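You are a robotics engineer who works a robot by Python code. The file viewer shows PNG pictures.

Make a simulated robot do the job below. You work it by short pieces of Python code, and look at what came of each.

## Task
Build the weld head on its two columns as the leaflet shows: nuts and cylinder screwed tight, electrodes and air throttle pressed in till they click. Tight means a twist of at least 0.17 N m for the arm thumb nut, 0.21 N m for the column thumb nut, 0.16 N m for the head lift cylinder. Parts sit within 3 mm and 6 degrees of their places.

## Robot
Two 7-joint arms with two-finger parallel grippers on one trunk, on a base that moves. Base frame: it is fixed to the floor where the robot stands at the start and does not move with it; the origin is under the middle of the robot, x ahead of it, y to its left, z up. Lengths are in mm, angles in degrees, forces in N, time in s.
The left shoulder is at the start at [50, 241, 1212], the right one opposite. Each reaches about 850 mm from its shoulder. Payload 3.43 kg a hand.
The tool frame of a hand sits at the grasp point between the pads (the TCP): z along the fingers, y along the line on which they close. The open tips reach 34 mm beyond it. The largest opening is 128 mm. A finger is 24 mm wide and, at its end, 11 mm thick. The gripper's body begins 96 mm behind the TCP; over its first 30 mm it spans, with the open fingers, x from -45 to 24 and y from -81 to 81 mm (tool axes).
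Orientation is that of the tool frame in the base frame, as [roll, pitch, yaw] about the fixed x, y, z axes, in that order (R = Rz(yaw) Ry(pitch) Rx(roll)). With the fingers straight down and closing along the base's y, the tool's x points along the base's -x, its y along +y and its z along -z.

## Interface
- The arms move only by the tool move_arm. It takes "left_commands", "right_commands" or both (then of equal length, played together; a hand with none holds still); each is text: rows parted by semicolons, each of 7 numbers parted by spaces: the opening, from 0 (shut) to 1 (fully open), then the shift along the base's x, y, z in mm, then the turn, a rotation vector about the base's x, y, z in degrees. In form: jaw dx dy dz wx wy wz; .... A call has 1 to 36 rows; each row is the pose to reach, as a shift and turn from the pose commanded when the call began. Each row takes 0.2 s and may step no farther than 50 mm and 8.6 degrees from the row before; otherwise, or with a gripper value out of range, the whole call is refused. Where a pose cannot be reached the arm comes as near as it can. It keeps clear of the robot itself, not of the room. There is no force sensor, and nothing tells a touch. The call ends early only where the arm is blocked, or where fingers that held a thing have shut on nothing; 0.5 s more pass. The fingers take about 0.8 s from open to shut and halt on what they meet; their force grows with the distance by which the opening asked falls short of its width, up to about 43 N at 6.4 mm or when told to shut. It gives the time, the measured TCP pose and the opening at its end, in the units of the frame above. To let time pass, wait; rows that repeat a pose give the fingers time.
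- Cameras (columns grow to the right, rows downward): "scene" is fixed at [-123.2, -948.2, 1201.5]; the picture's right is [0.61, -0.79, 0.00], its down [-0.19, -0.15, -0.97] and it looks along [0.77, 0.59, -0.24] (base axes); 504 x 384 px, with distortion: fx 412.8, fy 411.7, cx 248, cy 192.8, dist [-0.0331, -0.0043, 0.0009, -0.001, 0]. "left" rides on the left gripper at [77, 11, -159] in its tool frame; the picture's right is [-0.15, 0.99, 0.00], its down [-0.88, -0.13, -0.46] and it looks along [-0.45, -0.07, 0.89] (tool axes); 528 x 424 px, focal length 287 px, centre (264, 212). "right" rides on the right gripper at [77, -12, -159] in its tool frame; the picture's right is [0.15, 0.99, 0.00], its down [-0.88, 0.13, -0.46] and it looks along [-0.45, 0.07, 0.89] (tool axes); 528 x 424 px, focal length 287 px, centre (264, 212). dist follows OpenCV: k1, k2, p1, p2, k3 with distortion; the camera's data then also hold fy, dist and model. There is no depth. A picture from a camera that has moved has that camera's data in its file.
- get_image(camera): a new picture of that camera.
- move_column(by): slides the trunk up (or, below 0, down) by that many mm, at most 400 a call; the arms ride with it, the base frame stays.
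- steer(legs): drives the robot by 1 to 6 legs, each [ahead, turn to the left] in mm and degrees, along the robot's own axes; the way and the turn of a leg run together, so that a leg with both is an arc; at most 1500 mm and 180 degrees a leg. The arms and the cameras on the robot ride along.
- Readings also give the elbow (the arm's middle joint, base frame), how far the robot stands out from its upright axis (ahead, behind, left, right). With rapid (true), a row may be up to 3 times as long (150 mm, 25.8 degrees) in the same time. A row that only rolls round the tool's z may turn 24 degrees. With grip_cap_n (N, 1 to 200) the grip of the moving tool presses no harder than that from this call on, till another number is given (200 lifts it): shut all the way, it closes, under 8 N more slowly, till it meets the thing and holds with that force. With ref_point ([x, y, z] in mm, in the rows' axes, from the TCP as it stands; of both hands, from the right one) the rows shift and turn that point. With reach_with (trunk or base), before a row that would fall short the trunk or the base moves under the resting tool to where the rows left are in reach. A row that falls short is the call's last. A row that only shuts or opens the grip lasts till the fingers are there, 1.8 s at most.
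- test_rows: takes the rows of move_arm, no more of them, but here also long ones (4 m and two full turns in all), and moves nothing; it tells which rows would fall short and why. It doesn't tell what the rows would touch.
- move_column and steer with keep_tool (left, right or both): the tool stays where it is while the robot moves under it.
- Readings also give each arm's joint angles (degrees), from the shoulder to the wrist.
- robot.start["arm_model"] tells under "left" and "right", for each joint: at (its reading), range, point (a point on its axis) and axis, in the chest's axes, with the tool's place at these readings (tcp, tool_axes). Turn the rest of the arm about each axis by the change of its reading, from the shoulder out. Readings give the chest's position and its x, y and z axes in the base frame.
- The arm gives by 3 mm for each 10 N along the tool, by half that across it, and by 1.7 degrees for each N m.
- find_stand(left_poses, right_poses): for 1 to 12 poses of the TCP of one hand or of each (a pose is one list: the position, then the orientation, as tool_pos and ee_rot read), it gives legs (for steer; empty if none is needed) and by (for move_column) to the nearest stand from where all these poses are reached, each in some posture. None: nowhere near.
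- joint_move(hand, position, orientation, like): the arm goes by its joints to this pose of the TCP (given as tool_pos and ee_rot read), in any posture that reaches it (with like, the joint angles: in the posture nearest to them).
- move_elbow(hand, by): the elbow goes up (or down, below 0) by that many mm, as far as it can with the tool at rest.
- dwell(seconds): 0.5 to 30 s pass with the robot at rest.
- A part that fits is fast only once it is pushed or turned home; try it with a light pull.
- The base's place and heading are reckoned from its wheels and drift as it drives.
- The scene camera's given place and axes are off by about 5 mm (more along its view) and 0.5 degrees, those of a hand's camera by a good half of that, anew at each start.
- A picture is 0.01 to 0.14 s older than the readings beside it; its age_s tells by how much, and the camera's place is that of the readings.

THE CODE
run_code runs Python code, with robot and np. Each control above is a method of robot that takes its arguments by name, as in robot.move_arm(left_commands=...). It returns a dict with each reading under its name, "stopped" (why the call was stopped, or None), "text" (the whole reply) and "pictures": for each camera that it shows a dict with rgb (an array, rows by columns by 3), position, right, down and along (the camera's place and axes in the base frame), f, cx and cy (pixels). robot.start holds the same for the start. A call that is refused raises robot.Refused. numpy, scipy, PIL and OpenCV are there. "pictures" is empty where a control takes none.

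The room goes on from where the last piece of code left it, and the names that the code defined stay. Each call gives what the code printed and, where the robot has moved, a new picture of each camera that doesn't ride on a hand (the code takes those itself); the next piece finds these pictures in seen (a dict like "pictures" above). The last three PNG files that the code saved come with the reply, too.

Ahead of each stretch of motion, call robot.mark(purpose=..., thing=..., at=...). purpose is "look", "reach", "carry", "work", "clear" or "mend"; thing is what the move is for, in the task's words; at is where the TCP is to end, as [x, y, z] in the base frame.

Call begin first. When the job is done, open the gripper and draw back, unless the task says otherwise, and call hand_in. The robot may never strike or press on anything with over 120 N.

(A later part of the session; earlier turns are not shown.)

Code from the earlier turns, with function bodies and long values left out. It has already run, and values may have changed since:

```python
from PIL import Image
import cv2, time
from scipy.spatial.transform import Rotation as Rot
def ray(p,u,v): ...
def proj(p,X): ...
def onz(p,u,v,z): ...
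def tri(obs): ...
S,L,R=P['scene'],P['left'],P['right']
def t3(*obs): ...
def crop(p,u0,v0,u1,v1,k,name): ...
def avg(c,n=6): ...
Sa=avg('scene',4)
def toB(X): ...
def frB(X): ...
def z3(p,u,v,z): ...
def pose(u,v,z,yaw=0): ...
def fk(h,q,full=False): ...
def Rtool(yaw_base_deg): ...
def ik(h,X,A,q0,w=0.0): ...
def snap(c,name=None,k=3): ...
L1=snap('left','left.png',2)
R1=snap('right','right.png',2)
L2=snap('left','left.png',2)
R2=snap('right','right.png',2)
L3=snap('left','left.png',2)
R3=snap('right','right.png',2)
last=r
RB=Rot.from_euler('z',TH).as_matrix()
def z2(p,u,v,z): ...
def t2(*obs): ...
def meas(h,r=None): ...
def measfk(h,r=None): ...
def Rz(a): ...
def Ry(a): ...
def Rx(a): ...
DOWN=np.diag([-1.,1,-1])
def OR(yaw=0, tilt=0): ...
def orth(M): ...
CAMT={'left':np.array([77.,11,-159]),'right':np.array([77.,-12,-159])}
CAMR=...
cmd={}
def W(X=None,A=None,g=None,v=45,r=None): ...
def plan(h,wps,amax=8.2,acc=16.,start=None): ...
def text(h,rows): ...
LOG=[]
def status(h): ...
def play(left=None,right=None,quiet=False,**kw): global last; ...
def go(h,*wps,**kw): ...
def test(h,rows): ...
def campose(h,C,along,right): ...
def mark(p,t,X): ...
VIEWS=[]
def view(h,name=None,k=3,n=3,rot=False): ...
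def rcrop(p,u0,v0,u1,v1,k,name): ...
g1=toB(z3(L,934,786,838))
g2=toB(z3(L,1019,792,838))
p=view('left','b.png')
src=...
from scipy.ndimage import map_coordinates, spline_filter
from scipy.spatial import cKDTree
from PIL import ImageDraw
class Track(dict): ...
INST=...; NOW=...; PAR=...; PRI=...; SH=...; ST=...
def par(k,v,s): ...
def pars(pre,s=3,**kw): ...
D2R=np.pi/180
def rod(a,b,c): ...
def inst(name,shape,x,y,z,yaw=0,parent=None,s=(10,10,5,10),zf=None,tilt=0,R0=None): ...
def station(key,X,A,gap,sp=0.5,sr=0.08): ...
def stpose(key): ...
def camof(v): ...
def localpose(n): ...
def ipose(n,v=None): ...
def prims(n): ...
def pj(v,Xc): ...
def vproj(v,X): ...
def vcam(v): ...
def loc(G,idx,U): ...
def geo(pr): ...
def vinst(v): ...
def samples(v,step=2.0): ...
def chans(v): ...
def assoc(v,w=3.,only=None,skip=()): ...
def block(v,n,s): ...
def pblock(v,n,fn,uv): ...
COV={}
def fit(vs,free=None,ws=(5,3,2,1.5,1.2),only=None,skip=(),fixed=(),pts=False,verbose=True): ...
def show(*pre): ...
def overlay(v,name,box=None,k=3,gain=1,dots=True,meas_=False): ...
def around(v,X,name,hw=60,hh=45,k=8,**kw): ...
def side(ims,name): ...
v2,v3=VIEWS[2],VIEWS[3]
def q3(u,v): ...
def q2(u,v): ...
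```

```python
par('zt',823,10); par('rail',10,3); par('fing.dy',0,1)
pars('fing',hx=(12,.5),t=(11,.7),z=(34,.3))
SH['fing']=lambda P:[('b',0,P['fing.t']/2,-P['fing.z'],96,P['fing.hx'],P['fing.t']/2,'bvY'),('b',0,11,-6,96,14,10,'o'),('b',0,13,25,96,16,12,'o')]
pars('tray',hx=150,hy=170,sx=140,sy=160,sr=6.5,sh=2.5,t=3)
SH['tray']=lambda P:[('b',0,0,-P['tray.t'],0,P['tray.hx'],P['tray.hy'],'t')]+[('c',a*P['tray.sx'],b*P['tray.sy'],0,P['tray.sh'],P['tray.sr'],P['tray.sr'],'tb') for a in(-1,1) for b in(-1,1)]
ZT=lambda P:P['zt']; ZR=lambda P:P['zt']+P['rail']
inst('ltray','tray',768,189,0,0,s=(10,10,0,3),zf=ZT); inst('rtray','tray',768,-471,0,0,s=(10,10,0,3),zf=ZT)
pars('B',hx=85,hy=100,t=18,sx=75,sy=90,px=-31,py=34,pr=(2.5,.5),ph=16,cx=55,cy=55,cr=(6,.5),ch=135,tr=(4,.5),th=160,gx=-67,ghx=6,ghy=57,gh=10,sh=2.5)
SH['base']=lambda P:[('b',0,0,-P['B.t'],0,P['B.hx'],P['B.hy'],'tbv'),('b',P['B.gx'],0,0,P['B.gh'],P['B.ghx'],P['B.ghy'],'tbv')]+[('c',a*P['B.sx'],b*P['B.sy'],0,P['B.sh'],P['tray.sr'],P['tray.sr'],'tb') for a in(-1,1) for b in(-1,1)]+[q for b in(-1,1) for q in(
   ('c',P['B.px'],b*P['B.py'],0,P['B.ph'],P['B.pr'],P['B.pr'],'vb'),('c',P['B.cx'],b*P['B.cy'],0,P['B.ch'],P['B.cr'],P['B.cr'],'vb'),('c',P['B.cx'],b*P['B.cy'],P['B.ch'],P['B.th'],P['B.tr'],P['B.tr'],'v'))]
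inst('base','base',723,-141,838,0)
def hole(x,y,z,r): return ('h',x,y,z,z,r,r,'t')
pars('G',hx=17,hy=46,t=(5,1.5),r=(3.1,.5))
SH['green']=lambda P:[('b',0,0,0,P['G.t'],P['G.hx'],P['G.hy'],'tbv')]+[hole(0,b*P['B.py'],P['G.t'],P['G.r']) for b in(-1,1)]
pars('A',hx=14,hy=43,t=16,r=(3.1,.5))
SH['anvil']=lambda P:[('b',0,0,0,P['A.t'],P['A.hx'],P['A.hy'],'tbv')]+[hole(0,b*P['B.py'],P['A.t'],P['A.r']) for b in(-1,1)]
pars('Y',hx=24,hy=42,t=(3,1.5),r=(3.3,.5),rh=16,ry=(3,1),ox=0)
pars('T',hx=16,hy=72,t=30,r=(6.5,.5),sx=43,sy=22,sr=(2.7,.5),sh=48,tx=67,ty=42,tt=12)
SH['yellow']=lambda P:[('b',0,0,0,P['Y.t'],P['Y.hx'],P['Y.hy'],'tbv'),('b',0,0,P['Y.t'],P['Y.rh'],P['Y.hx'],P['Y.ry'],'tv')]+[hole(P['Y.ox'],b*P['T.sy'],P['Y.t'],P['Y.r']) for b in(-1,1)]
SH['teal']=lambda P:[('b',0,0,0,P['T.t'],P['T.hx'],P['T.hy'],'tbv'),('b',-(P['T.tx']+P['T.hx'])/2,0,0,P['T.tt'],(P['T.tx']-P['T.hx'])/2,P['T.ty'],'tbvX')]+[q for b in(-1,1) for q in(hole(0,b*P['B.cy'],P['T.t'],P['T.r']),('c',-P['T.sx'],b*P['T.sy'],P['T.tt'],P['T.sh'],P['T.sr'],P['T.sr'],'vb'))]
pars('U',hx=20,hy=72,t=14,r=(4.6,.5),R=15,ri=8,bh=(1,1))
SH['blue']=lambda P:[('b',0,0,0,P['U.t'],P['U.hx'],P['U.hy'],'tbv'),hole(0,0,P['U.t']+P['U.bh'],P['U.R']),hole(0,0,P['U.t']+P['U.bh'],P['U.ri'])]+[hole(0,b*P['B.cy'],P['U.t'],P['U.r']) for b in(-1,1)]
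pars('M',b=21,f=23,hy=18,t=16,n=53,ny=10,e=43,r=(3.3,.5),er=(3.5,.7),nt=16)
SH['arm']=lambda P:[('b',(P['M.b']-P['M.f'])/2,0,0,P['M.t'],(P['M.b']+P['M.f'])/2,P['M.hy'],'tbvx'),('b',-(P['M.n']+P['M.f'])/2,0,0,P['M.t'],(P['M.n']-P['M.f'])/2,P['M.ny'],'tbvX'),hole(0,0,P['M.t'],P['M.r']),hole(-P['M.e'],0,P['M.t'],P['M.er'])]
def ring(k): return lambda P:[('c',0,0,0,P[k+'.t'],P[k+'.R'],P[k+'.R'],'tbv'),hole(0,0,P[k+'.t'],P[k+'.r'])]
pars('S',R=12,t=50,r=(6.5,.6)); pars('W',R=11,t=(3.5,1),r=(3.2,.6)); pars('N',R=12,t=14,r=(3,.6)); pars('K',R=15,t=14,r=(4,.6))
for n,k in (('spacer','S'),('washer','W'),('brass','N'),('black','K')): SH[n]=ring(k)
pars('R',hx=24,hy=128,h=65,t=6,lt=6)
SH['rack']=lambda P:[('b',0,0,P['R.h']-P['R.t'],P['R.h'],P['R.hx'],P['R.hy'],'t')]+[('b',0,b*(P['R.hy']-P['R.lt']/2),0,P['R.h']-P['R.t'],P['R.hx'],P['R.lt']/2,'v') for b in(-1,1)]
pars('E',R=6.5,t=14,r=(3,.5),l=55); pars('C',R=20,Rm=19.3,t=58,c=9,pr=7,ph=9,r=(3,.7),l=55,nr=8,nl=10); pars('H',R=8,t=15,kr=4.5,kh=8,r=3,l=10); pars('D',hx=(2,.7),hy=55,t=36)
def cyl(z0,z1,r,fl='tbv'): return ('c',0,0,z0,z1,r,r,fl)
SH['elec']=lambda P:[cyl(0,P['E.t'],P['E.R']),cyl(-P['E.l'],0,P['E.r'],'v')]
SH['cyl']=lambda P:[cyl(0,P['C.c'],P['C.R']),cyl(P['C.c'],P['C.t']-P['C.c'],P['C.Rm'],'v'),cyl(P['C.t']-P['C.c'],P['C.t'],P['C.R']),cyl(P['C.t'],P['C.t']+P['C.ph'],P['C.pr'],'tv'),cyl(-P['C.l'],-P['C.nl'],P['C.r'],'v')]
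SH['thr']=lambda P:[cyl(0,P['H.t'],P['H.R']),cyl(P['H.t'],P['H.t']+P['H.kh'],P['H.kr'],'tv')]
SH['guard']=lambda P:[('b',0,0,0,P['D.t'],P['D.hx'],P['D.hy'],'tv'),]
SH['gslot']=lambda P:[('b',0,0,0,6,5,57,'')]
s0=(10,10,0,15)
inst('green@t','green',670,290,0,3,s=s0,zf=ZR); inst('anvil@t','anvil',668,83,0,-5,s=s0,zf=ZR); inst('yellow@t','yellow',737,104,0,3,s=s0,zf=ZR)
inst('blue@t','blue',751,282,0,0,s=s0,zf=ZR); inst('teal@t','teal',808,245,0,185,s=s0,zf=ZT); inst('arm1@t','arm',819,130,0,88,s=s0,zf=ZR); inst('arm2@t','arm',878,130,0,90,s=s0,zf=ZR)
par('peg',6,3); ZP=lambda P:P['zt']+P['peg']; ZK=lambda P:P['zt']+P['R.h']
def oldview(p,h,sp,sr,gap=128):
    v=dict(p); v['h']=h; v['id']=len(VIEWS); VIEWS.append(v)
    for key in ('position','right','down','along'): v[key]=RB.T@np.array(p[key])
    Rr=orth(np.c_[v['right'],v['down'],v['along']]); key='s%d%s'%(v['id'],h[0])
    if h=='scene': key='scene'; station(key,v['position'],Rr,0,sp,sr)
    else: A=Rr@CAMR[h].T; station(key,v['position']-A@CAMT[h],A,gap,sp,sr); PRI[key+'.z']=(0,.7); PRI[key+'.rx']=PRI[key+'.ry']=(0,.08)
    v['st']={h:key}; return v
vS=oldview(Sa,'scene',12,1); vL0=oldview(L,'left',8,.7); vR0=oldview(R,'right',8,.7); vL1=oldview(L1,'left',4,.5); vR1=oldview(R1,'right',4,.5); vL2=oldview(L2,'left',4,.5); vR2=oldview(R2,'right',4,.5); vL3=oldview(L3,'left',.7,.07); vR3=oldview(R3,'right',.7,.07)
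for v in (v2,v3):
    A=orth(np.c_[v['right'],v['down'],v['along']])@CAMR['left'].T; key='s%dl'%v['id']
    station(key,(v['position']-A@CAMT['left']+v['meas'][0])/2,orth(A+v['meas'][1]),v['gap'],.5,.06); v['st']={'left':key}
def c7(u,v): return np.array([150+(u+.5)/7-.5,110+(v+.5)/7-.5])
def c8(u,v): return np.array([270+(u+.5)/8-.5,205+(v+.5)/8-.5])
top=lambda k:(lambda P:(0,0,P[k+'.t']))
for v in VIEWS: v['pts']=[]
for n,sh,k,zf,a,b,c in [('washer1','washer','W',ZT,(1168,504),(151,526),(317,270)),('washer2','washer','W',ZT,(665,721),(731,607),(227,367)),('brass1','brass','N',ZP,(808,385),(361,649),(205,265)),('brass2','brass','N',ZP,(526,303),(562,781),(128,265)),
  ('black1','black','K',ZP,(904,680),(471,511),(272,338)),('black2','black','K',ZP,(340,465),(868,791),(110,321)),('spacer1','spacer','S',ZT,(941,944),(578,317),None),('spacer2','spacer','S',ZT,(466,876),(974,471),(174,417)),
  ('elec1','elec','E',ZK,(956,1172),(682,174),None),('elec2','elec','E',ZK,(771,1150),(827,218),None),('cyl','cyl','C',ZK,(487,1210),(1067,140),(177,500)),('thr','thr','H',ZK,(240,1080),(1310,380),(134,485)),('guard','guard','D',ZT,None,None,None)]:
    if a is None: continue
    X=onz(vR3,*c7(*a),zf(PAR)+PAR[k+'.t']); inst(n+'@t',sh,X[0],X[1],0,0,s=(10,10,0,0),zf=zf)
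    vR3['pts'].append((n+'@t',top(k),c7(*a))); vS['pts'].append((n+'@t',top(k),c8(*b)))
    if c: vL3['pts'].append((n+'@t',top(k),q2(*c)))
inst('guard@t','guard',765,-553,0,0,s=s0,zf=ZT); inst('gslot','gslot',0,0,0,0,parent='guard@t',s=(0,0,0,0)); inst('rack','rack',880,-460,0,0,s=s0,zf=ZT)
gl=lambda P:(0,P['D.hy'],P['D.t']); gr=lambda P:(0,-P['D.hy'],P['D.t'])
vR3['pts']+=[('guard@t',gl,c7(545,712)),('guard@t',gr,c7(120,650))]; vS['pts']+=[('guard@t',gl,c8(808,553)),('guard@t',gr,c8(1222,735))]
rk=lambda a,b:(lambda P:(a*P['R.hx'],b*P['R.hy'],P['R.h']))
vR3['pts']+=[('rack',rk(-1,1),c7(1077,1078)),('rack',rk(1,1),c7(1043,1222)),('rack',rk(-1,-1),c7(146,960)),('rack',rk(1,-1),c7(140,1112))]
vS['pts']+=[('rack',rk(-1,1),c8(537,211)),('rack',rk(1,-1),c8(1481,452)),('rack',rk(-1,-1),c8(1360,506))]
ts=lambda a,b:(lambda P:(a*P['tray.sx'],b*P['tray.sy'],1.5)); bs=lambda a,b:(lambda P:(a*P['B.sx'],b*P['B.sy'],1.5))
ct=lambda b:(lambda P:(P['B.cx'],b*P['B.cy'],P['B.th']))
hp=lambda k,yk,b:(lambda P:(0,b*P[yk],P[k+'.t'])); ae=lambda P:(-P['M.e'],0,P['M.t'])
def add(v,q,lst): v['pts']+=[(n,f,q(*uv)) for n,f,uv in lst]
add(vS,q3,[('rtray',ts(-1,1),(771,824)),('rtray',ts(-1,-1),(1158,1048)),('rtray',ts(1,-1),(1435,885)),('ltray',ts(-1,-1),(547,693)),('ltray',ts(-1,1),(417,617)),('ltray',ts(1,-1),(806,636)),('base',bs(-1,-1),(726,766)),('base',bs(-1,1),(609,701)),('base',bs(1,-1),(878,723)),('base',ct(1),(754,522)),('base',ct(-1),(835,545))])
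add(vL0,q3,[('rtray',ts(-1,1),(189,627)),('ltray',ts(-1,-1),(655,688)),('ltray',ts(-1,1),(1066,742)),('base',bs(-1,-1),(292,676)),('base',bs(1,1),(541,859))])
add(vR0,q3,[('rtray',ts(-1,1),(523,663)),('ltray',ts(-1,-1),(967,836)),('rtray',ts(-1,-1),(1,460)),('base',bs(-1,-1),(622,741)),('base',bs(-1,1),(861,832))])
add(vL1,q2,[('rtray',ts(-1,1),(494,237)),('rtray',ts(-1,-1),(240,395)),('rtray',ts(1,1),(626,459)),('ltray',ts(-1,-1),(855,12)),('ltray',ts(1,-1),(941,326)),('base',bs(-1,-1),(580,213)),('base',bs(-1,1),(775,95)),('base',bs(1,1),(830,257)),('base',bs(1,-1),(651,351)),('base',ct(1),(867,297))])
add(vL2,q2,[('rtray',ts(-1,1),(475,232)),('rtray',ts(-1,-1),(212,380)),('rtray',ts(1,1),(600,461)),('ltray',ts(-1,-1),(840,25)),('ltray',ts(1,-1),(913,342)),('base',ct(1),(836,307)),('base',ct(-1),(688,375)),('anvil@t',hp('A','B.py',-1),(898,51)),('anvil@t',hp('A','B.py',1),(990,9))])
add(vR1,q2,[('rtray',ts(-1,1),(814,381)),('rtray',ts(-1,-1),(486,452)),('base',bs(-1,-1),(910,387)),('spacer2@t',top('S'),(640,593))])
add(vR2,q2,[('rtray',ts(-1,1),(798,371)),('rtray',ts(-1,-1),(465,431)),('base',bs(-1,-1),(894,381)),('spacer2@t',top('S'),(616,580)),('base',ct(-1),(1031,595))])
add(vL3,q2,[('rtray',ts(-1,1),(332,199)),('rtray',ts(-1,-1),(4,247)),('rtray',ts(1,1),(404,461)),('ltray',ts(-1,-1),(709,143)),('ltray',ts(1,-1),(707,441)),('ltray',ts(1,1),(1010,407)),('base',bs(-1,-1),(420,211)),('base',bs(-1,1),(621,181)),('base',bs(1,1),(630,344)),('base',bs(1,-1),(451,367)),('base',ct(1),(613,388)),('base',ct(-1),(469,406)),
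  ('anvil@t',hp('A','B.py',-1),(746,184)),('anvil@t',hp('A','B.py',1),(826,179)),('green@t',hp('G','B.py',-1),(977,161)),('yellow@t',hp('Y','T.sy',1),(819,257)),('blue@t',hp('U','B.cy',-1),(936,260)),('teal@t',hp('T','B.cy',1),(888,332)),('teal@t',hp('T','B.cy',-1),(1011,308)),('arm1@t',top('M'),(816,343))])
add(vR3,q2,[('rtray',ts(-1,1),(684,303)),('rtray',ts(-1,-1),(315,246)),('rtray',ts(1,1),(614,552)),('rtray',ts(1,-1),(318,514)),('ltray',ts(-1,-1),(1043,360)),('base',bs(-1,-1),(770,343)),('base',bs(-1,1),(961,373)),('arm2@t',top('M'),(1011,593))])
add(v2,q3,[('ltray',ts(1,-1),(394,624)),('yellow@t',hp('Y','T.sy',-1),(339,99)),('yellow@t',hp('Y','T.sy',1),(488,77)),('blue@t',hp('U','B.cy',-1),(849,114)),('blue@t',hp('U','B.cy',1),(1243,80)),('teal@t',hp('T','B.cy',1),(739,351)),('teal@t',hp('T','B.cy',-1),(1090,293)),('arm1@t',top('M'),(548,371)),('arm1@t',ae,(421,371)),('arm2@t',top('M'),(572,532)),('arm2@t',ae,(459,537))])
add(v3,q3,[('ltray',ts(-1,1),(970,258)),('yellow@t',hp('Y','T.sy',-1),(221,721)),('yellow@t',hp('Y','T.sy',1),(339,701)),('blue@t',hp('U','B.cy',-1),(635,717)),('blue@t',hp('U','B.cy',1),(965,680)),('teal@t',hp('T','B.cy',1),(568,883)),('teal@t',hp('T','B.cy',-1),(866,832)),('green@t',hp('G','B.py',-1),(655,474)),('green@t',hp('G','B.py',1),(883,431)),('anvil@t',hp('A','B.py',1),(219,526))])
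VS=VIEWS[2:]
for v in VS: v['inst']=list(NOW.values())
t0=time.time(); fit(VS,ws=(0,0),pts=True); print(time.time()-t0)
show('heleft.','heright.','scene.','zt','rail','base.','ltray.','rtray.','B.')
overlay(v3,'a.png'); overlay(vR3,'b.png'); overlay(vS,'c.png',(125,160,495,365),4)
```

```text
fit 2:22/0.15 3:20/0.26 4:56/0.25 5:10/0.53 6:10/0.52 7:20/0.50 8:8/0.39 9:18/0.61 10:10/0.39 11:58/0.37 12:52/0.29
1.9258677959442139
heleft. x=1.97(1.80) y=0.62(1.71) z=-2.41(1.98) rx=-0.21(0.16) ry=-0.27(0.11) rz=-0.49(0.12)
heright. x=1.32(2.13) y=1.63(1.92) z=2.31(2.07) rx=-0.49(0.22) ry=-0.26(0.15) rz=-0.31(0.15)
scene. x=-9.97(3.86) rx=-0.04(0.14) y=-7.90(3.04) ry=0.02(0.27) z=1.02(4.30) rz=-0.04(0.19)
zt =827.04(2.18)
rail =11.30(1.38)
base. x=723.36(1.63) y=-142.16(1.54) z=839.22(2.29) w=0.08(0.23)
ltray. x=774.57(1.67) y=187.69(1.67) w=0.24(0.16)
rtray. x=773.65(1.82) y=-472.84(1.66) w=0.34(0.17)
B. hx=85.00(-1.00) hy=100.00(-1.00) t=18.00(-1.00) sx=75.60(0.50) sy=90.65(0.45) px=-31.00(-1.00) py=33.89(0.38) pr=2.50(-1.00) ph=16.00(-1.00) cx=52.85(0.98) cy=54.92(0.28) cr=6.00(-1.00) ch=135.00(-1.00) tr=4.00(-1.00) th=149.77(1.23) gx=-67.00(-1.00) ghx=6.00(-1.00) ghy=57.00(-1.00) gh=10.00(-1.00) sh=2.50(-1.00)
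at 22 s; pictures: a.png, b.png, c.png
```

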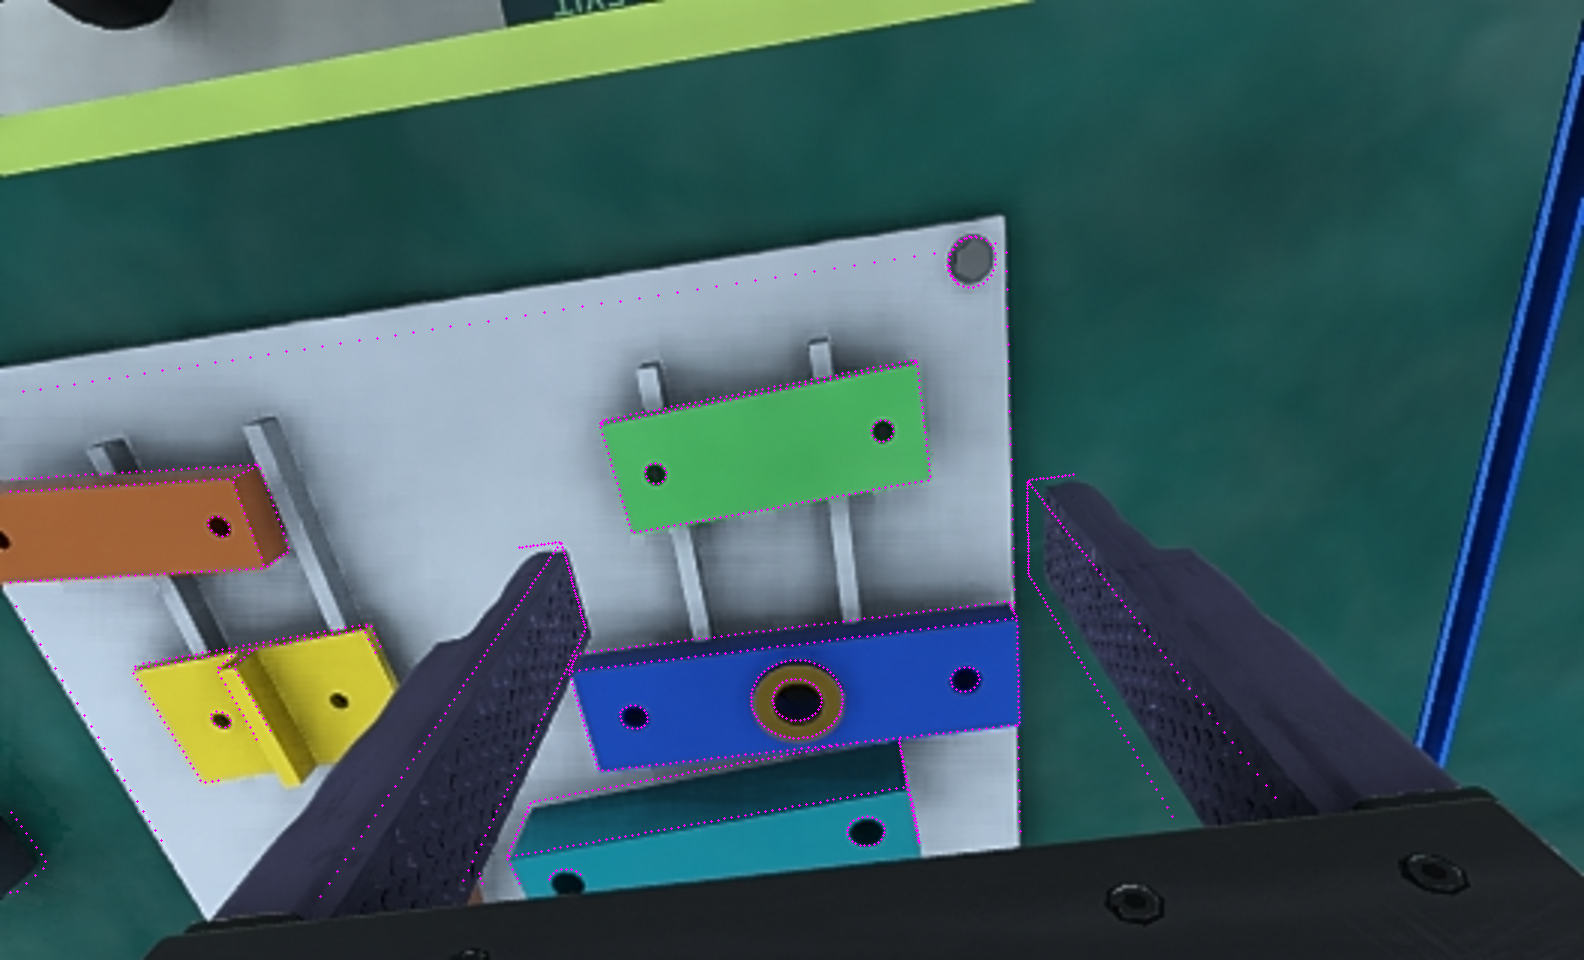

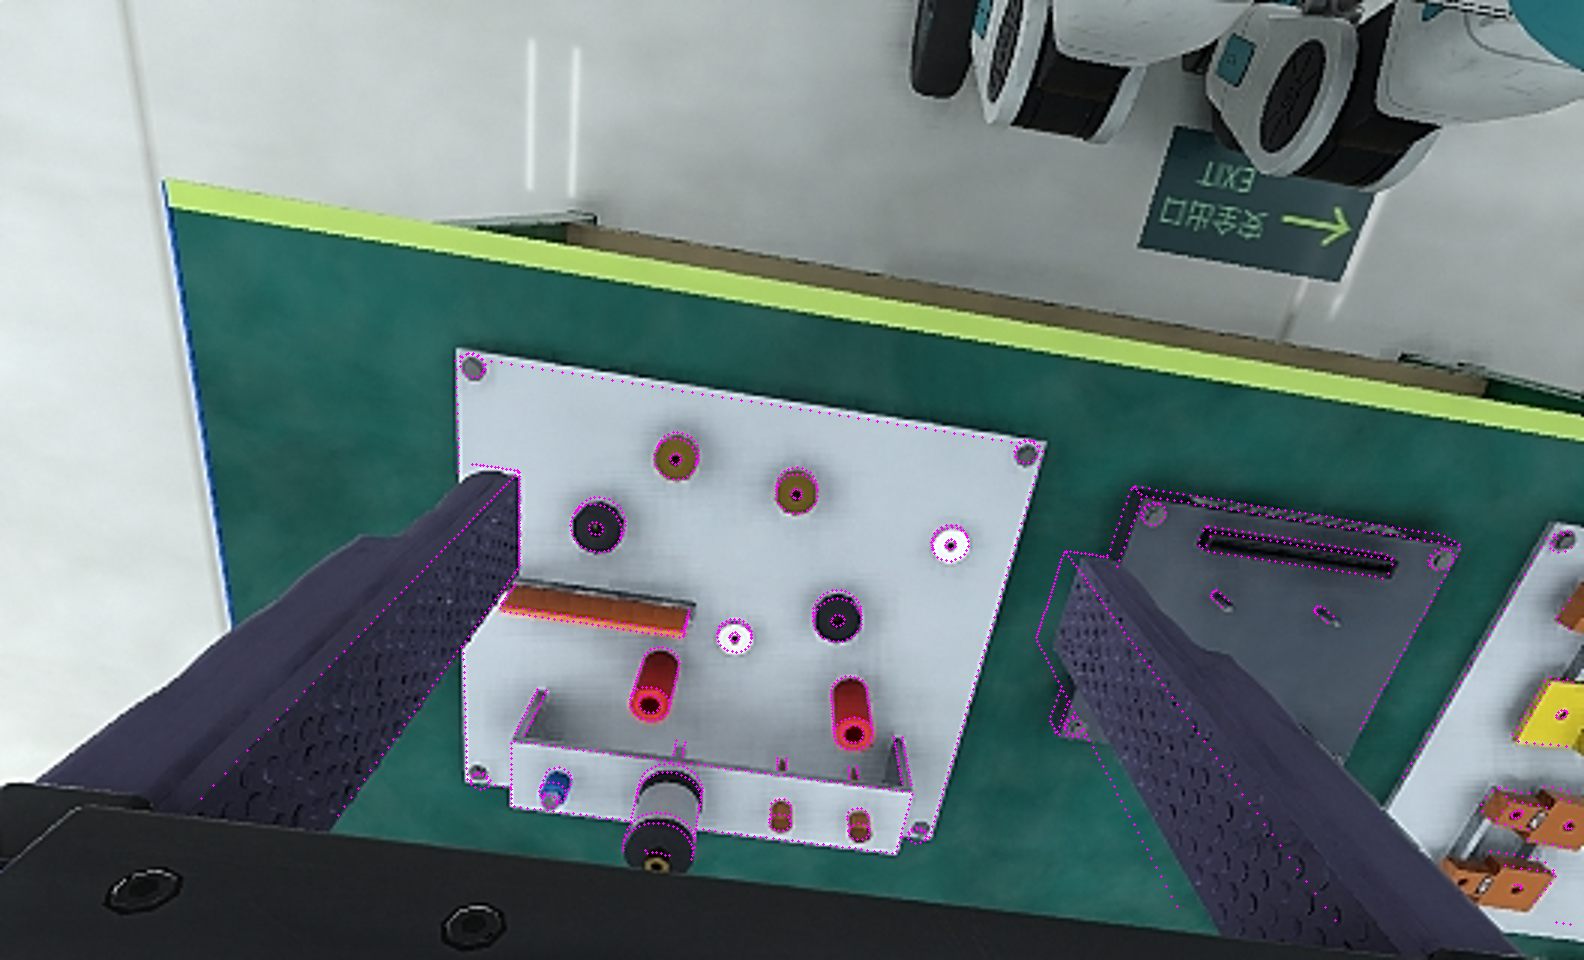

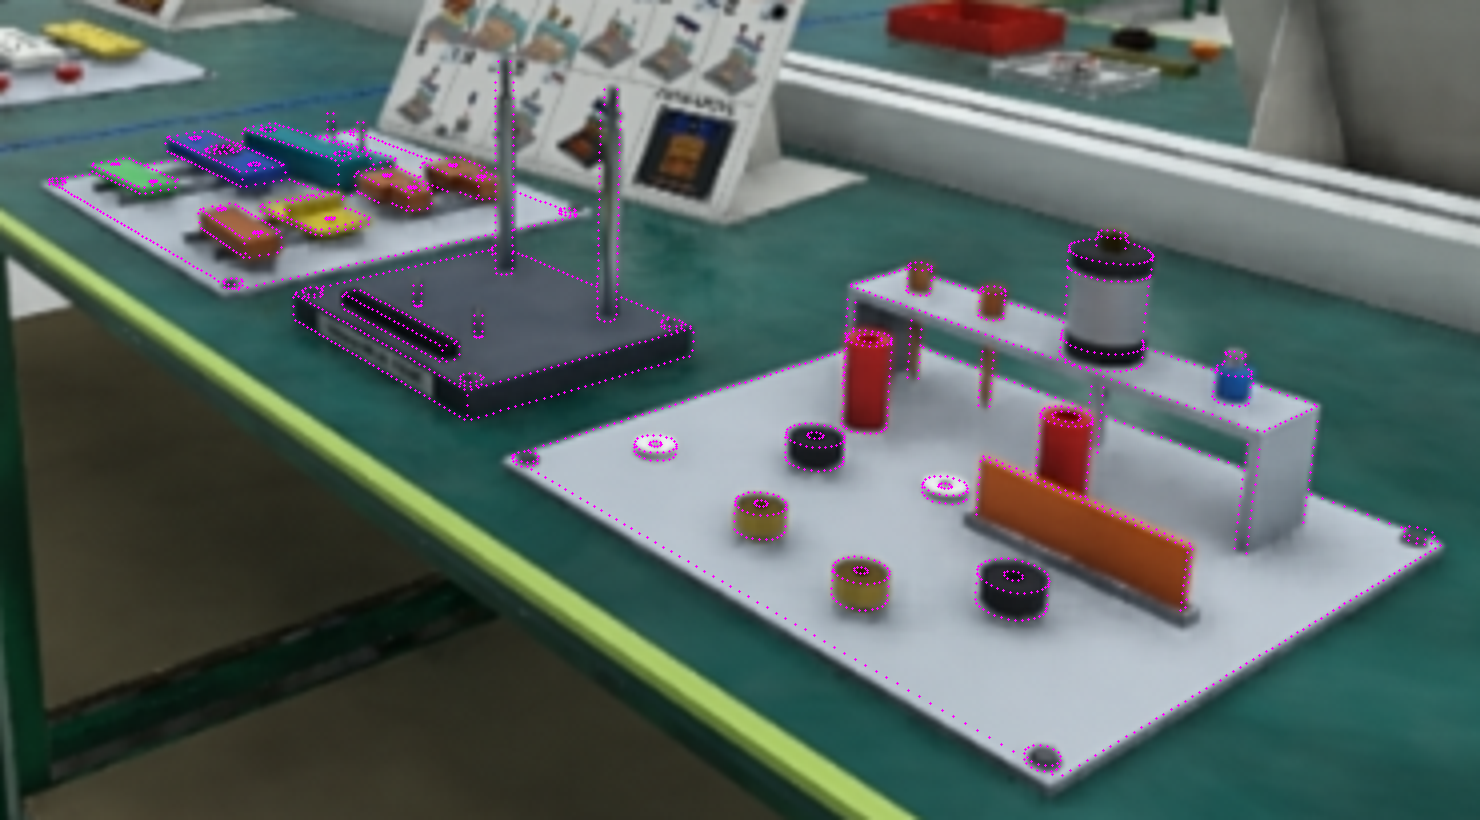

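```python
par('tray.hx',PAR['tray.sx']+10,3); par('tray.hy',PAR['tray.sy']+10,3); PRI['tray.sx']=(PAR['tray.sx'],3); par('B.th',149,3); par('B.ch',125,3); par('T.sh',44,3)
par('fing.dy',1,1); pars('fing',hx=(12,.7),t=(9,1),z=(34,.5))
SH['fing']=lambda P:[('b',0,P['fing.t']/2,-P['fing.z'],-4,P['fing.hx'],P['fing.t']/2,'bvY'),('b',0,11,-6,96,13,10,'o'),('b',0,13,25,96,15,12,'o'),('b',0,7,-30,0,12,6,'o')]
for k in list(PAR):
    if '@' in k and PRI[k][1]>0: PRI[k]=(PAR[k],PRI[k][1])
fc=lambda a:(lambda P:(a*P['fing.hx'],0,-P['fing.z']))
add(v3,q3,[('fing+left',fc(-1),(1046,488)),('fing+left',fc(1),(1046,580)),('fing-left',fc(1),(567,550)),('fing-left',fc(-1),(591,636))])
add(vR0,q3,[('fing+right',fc(-1),(1082,558)),('fing+right',fc(1),(1054,643)),('fing-right',fc(1),(519,476)),('fing-right',fc(-1),(519,573))])
t0=time.time(); fit(VS,ws=(0,3,2.5),pts=True); fit(VS,ws=(2,1.5,1.2)); print(time.time()-t0)
show('heleft.','heright.','scene.','f','bias','zt','rail','peg','base.','ltray.','rtray.','tray.','B.',*[k+'.' for k in 'GAYTUMSWNKRECHD'])
overlay(v3,'a.png'); overlay(v2,'b.png'); overlay(vL3,'c.png',(195,75,335,215),9,gain=1.5)
```

```text
fit 2:1403/0.18 3:1115/0.16 4:1140/0.18 5:719/0.17 6:537/0.18 7:1350/0.17 8:740/0.15 9:1421/0.16 10:801/0.16 11:1660/0.16 12:1293/0.17
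fit 2:1379/0.17 3:1087/0.15 4:1084/0.17 5:713/0.16 6:519/0.15 7:1382/0.14 8:730/0.13 9:1469/0.15 10:798/0.14 11:1618/0.16 12:1197/0.16
8.076990842819214
heleft. x=3.08(0.48) y=-2.32(0.16) z=-1.29(1.13) rx=-0.17(0.05) ry=-0.17(0.04) rz=-0.36(0.02)
heright. x=-0.97(0.46) y=-0.72(0.22) z=4.63(1.07) rx=0.06(0.06) ry=-0.09(0.05) rz=-0.13(0.03)
scene. x=-5.00(1.20) rx=0.10(0.02) y=-6.50(1.26) ry=0.43(0.05) z=0.28(1.39) rz=0.00(0.04)
f left=0.13(0.87) right=0.55(1.08) scene=-0.19(1.19) ing.dy=1.06(0.35) ing.hx=11.82(0.07) ing.t=9.00(1.00) ing.z=33.90(0.49)
bias left=-0.15(0.01) right=-0.09(0.01) scene=-0.18(0.02)
zt =826.30(1.15)
rail =10.32(0.14)
peg =5.18(0.18)
base. x=721.22(0.59) y=-144.53(0.34) z=840.46(1.15) w=0.07(0.05)
ltray. x=775.68(0.60) y=185.02(0.33) w=0.08(0.04)
rtray. x=776.47(0.66) y=-474.14(0.55) w=0.07(0.04)
tray. hx=159.46(0.17) hy=169.60(0.16) sx=149.84(0.17) sy=159.88(0.16) sr=6.39(0.04) sh=1.67(0.19) t=3.00(3.00)
B. hx=83.88(0.11) hy=99.44(0.11) t=19.33(0.26) sx=74.81(0.11) sy=89.91(0.11) px=-30.89(0.13) py=33.94(0.07) pr=2.71(0.07) ph=16.01(3.00) cx=55.13(0.13) cy=55.00(0.07) cr=6.00(0.07) ch=124.99(3.00) tr=3.69(0.08) th=149.00(3.00) gx=-66.82(0.13) ghx=5.38(0.08) ghy=58.28(0.11) gh=9.46(0.20) sh=0.79(0.22)
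G. hx=17.01(0.14) hy=45.92(0.09) t=6.23(0.26) r=3.14(0.08)
A. hx=13.96(0.06) hy=42.93(0.08) t=14.33(0.15) r=3.10(0.08)
Y. hx=23.66(0.09) hy=41.90(0.08) t=4.19(0.13) r=3.12(0.06) rh=15.93(0.14) ry=3.11(0.05) ox=-0.09(0.12)
T. hx=14.98(0.06) hy=71.93(0.09) t=30.40(0.17) r=6.05(0.07) sx=43.15(0.19) sy=21.96(0.06) sr=1.96(0.07) sh=44.00(3.00) tx=63.80(0.23) ty=41.77(0.11) tt=11.99(0.34)
U. hx=19.98(0.06) hy=72.00(0.09) t=12.08(0.19) r=4.62(0.09) R=14.91(0.08) ri=8.12(0.08) bh=3.01(0.20)
M. b=20.21(0.16) f=23.00(3.00) hy=17.98(0.06) t=14.02(0.13) n=51.73(0.16) ny=9.97(0.05) e=41.57(0.19) r=3.41(0.11) er=3.52(0.09) nt=16.00(-1.00)
S. R=11.68(0.05) t=50.27(0.17) r=6.01(0.09)
W. R=10.67(0.09) t=5.23(0.22) r=2.68(0.09)
N. R=12.05(0.07) t=11.15(0.21) r=2.93(0.08)
K. R=14.37(0.08) t=11.03(0.20) r=3.94(0.09)
R. hx=24.94(0.10) hy=124.73(0.15) h=62.54(0.17) t=6.00(3.00) lt=5.70(0.15)
E. R=6.71(0.09) t=15.03(0.27) r=2.57(0.10) l=55.00(3.00)
C. R=18.92(0.11) Rm=19.07(0.14) t=57.18(0.30) c=11.84(0.22) pr=6.42(0.20) ph=7.85(0.39) r=3.65(0.19) l=55.00(3.00) nr=8.00(-1.00) nl=10.00(3.00)
H. R=7.56(0.15) t=13.85(0.31) kr=5.22(0.25) kh=8.79(0.38) r=3.00(-1.00) l=10.00(-1.00)
D. hx=1.76(0.63) hy=55.05(0.18) t=36.00(3.00)
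at 22 s; pictures: a.png, b.png, c.png
```

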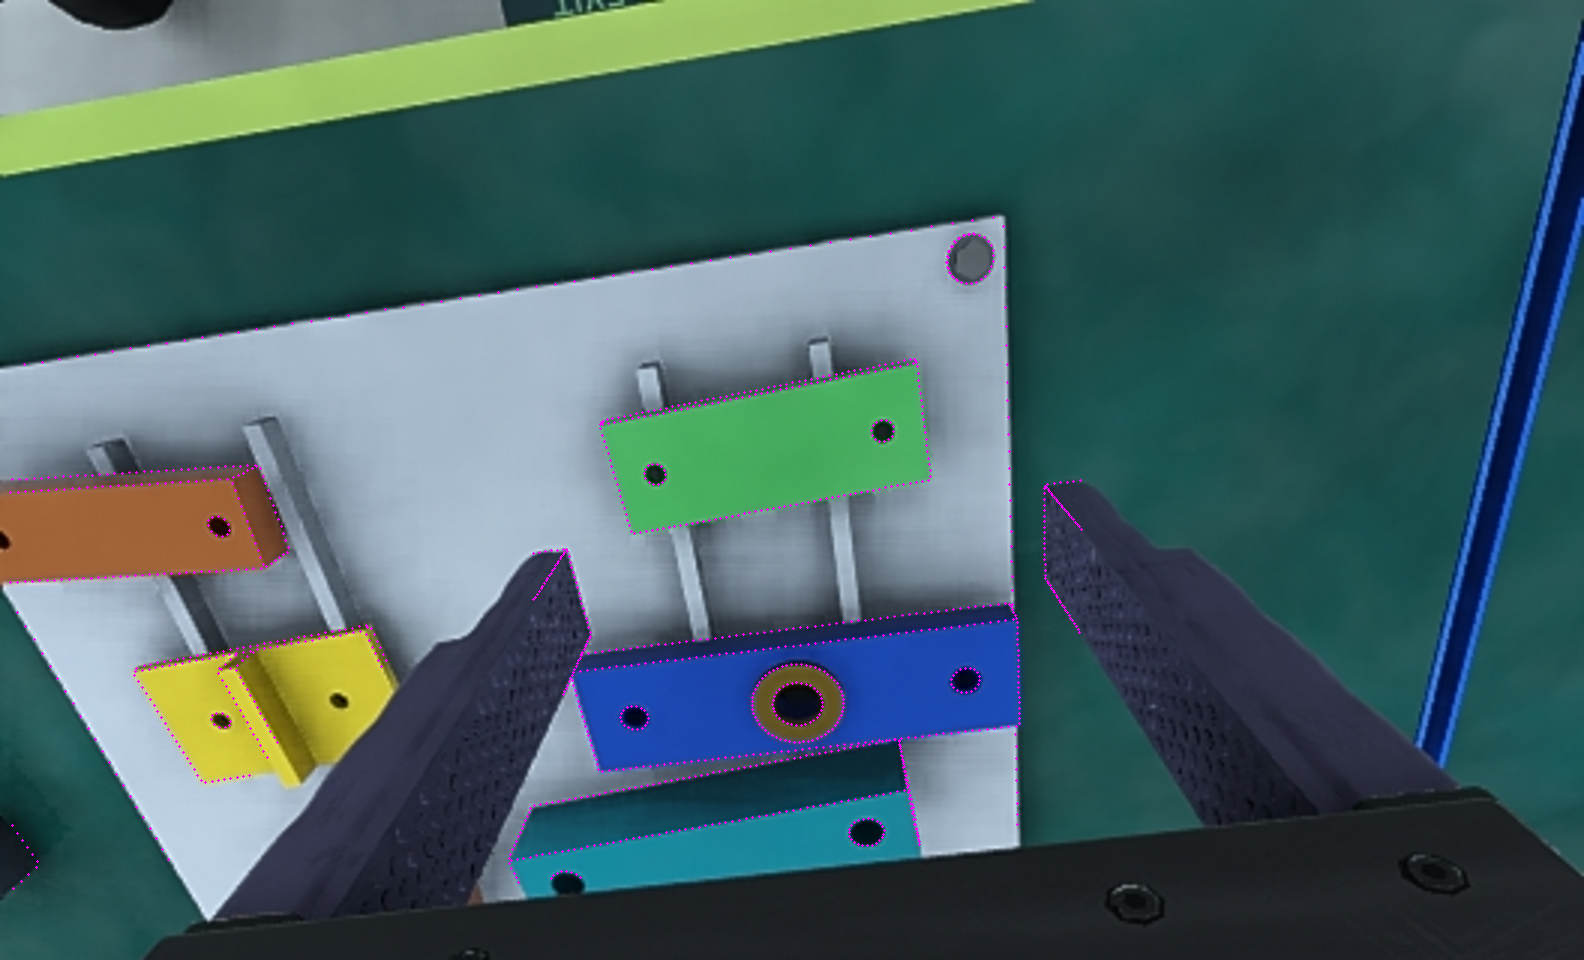

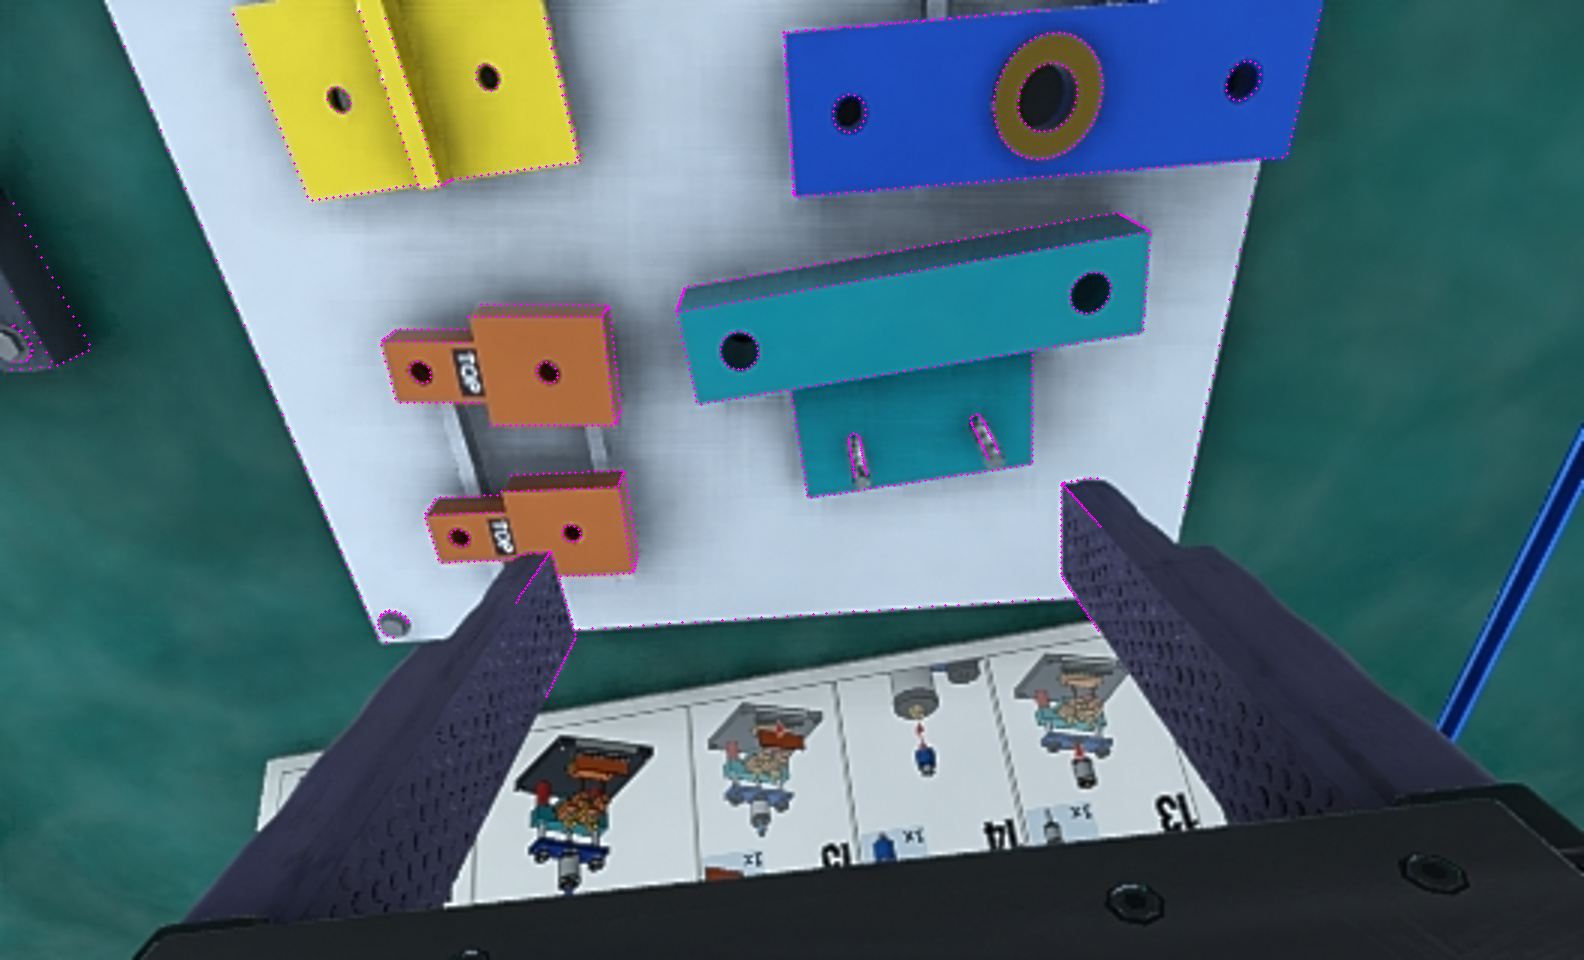

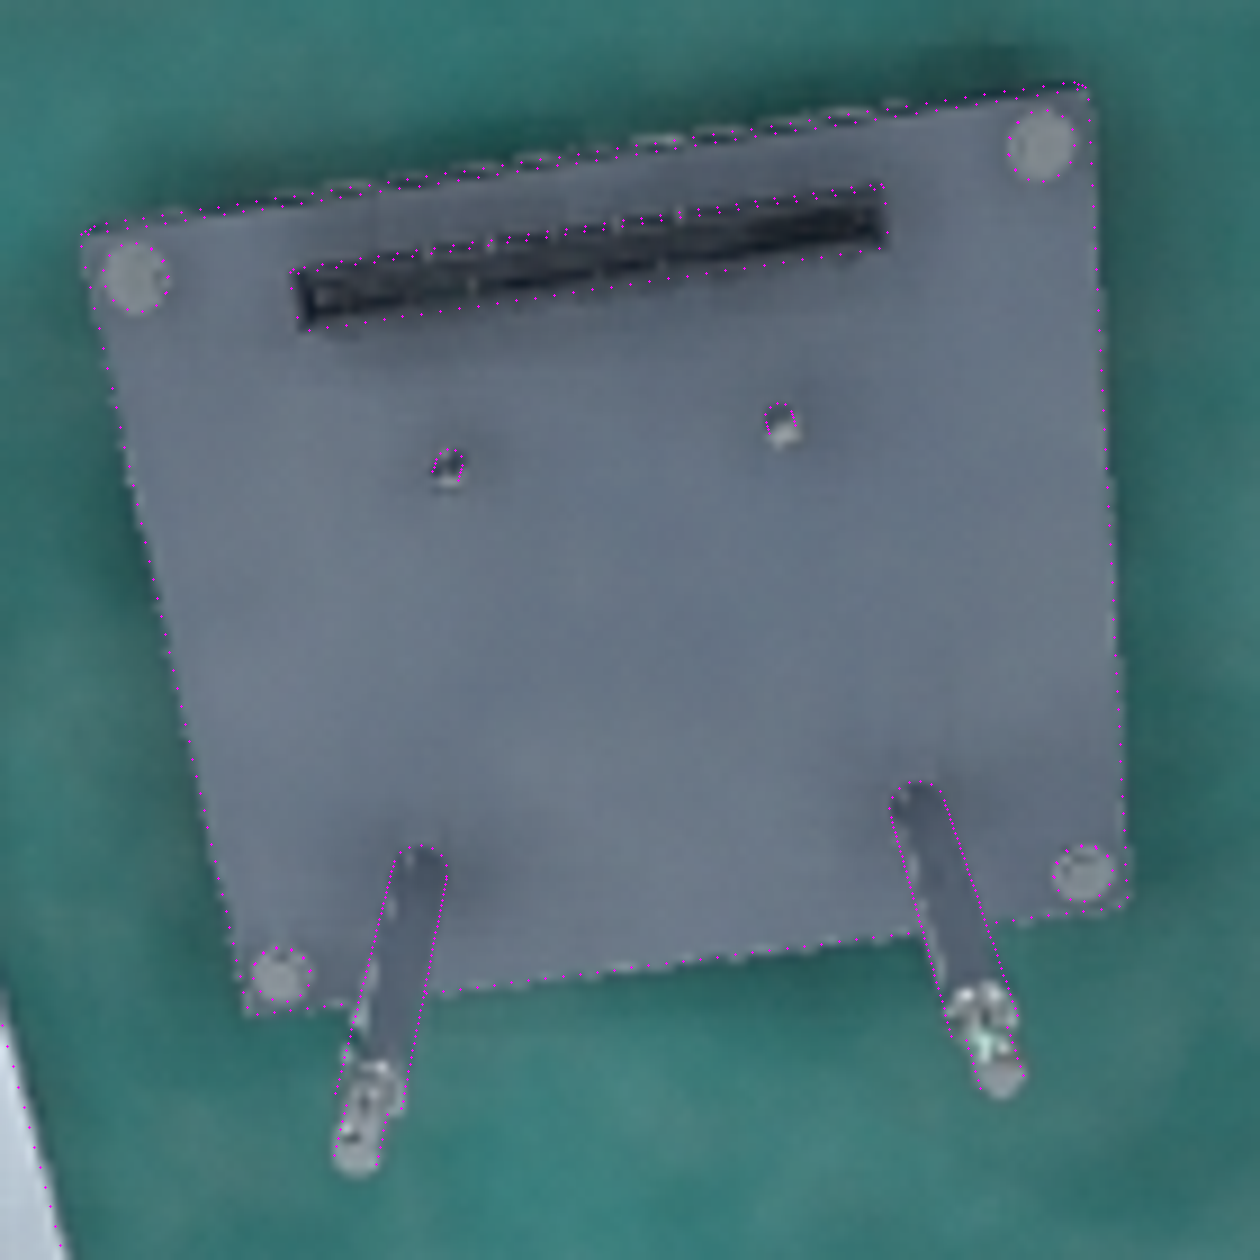

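```python
for k,x in {'B.cx':55,'B.cy':55,'B.py':34,'B.px':-31,'B.sx':75,'B.sy':90,'tray.sx':150,'tray.sy':160,'G.hx':17,'G.hy':46,'G.t':6,'A.hx':14,'A.hy':43,'A.t':14,'T.hx':15,'T.hy':72,'T.t':30,'T.sy':22,'U.hx':20,'U.hy':72,'U.t':12,'M.t':14,'M.hy':18,'M.ny':10,'Y.t':4,'Y.rh':16,'Y.hy':42,'Y.ry':3,'T.tt':12,'rail':10,'S.t':50}.items(): par(k,x,.04)
par('M.f',20,.5)
fit(VS,ws=(1.5,1.2)); show('heleft.','heright.','f','zt','base.','green@t.','anvil@t.')
OFF={h:(np.zeros(3),np.eye(3)) for h in cmd}; CUR={}
FKB={'left':np.array([-.4,-.3,-.8]),'right':np.array([-.6,-.3,0.])}
def setoff(h,key):
    R_,t=stpose(key); OFF[h]=(t-cmd[h]['X'],R_@cmd[h]['A'].T); CUR[h]=key
    print(h,'actual',t,'off',OFF[h][0],Rot.from_matrix(OFF[h][1]).as_rotvec(degrees=True),'vs prior',t-ST[key]['X'],np.array([PAR[key+'.r'+k] for k in 'xyz']))
setoff('left','s3l')
def look(*hs,free=(),ws=(4,2.5,1.5,1.2),dofit=True,skip=(),n=3):
    vs=[view(h,n=n) for h in hs if h!='scene']; st={}; tag='t%d_%d'%(len(LOG),len(VIEWS))
    for h in ('left','right'):
        X,A=meas(h); Xf,Af=measfk(h); Xs=[X,Xf+FKB[h],Xf+FKB[h],Xf+FKB[h]]; As=[A,Af]
        for v in vs:
            if v['h']==h: Ac=orth(np.c_[v['right'],v['down'],v['along']])@CAMR[h].T; Xs.append(v['position']-Ac@CAMT[h]); As.append(Ac)
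        st[h]=tag+h[0]; station(st[h],np.mean(Xs,0),orth(sum(As)),last[h+'_finger_gap'],.5,.06)
    if 'scene' in hs:
        p=avg('scene',n); p['h']='scene'; p['id']=len(VIEWS); VIEWS.append(p); vs.append(p); p['skip']=['fing']
    for v in vs:
        v['st']=dict(st); v['inst']=list(NOW.values()); v['tag']=tag
        if v['h']=='scene': v['st']['scene']='scene'
        else: v['skip']=['fing'+s+o for s in '+-' for o in cmd if o!=v['h']]
    if dofit: refit(vs,free,ws,skip)
    return vs if len(vs)>1 else vs[0]
def refit(vs,free=(),ws=(4,2.5,1.5,1.2),skip=(),extra=(),pts=False):
    vs=vs if isinstance(vs,list) else [vs]
    fit(vs+list(extra),free=[vs[0]['tag']+'l.',vs[0]['tag']+'r.']+list(free),ws=ws,skip=skip,pts=pts)
    for v in vs:
        if v['h']!='scene': setoff(v['h'],v['st'][v['h']])
    show(*free)
def A_(h,wps): return [dict(w,X=None if w['X'] is None else np.array(w['X'],float)-OFF[h][0],A=None if w['A'] is None else OFF[h][1].T@w['A']) for w in wps]
def mv(h,*wps,**kw): return play(**{h:plan(h,A_(h,wps))},**kw)
def wp(n,v=None):
    R_,t=ipose(n,v); return t,np.degrees(np.arctan2(R_[1,0],R_[0,0]))
def grip(h,g,cap=None,n=1,**kw):
    c=cmd[h]
    if cap: kw['grip_cap_n']=cap
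    return play(**{h:[(c['X'],c['A'],g)]*n},**kw)
UP=np.array([0,0,1.])
t,w=wp('green@t'); T=t+UP*34
mark('reach','green insulating strip',T)
mv('left',W(T+UP*28,OR(w),g=106,r=12),W(T,v=14))
v=look('left'); overlay(v,'a.png'); print(T,w)
```

```text
fit 2:1377/0.18 3:1093/0.16 4:1088/0.19 5:715/0.17 6:516/0.15 7:1379/0.14 8:734/0.13 9:1464/0.15 10:799/0.14 11:1619/0.16 12:1190/0.17
heleft. x=3.18(0.48) y=-2.27(0.15) z=-1.08(1.13) rx=-0.23(0.04) ry=-0.18(0.04) rz=-0.37(0.02)
heright. x=-0.93(0.46) y=-0.68(0.21) z=4.71(1.06) rx=0.05(0.06) ry=-0.11(0.05) rz=-0.12(0.03)
f left=-0.46(0.82) right=0.17(1.04) scene=-0.24(1.18) ing.dy=1.06(0.35) ing.hx=11.82(0.07) ing.t=9.00(1.00) ing.z=33.90(0.49)
zt =826.44(1.11)
base. x=721.42(0.58) y=-144.77(0.30) z=840.41(1.11) w=0.07(0.05)
green@t. x=668.48(0.60) y=281.44(0.30) w=3.19(0.15)
anvil@t. x=663.94(0.57) y=83.51(0.30) w=-4.21(0.10)
left actual [681.91 291.3  930.46] off [-0.09 -0.7   0.46] [-0.28 -0.22  0.25] vs prior [ 0.17  0.58 -0.24] [-0.08 -0.02  0.01]
left cmd [668.57 282.15 870.01] err [-0.17 -1.98 -0.61] fk [ 0.43 -1.2   0.67] rot [-0.1   0.19  0.06] gap 105.8 q [ 101.   78. -122.  112.   84.  -69.   36.] chest [ 300.57 -125.3  1211.6 ]
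view 13 left
fit 13:914/0.17
left actual [668.94 281.1  869.9 ] off [ 0.37 -1.04 -0.11] [-0.1   0.1  -0.04] vs prior [0.42 0.4  0.2 ] [ 0.   -0.05  0.02]
[668.48 281.44 870.47] 3.185177580316017
at 23 s; pictures: scene, a.png
```

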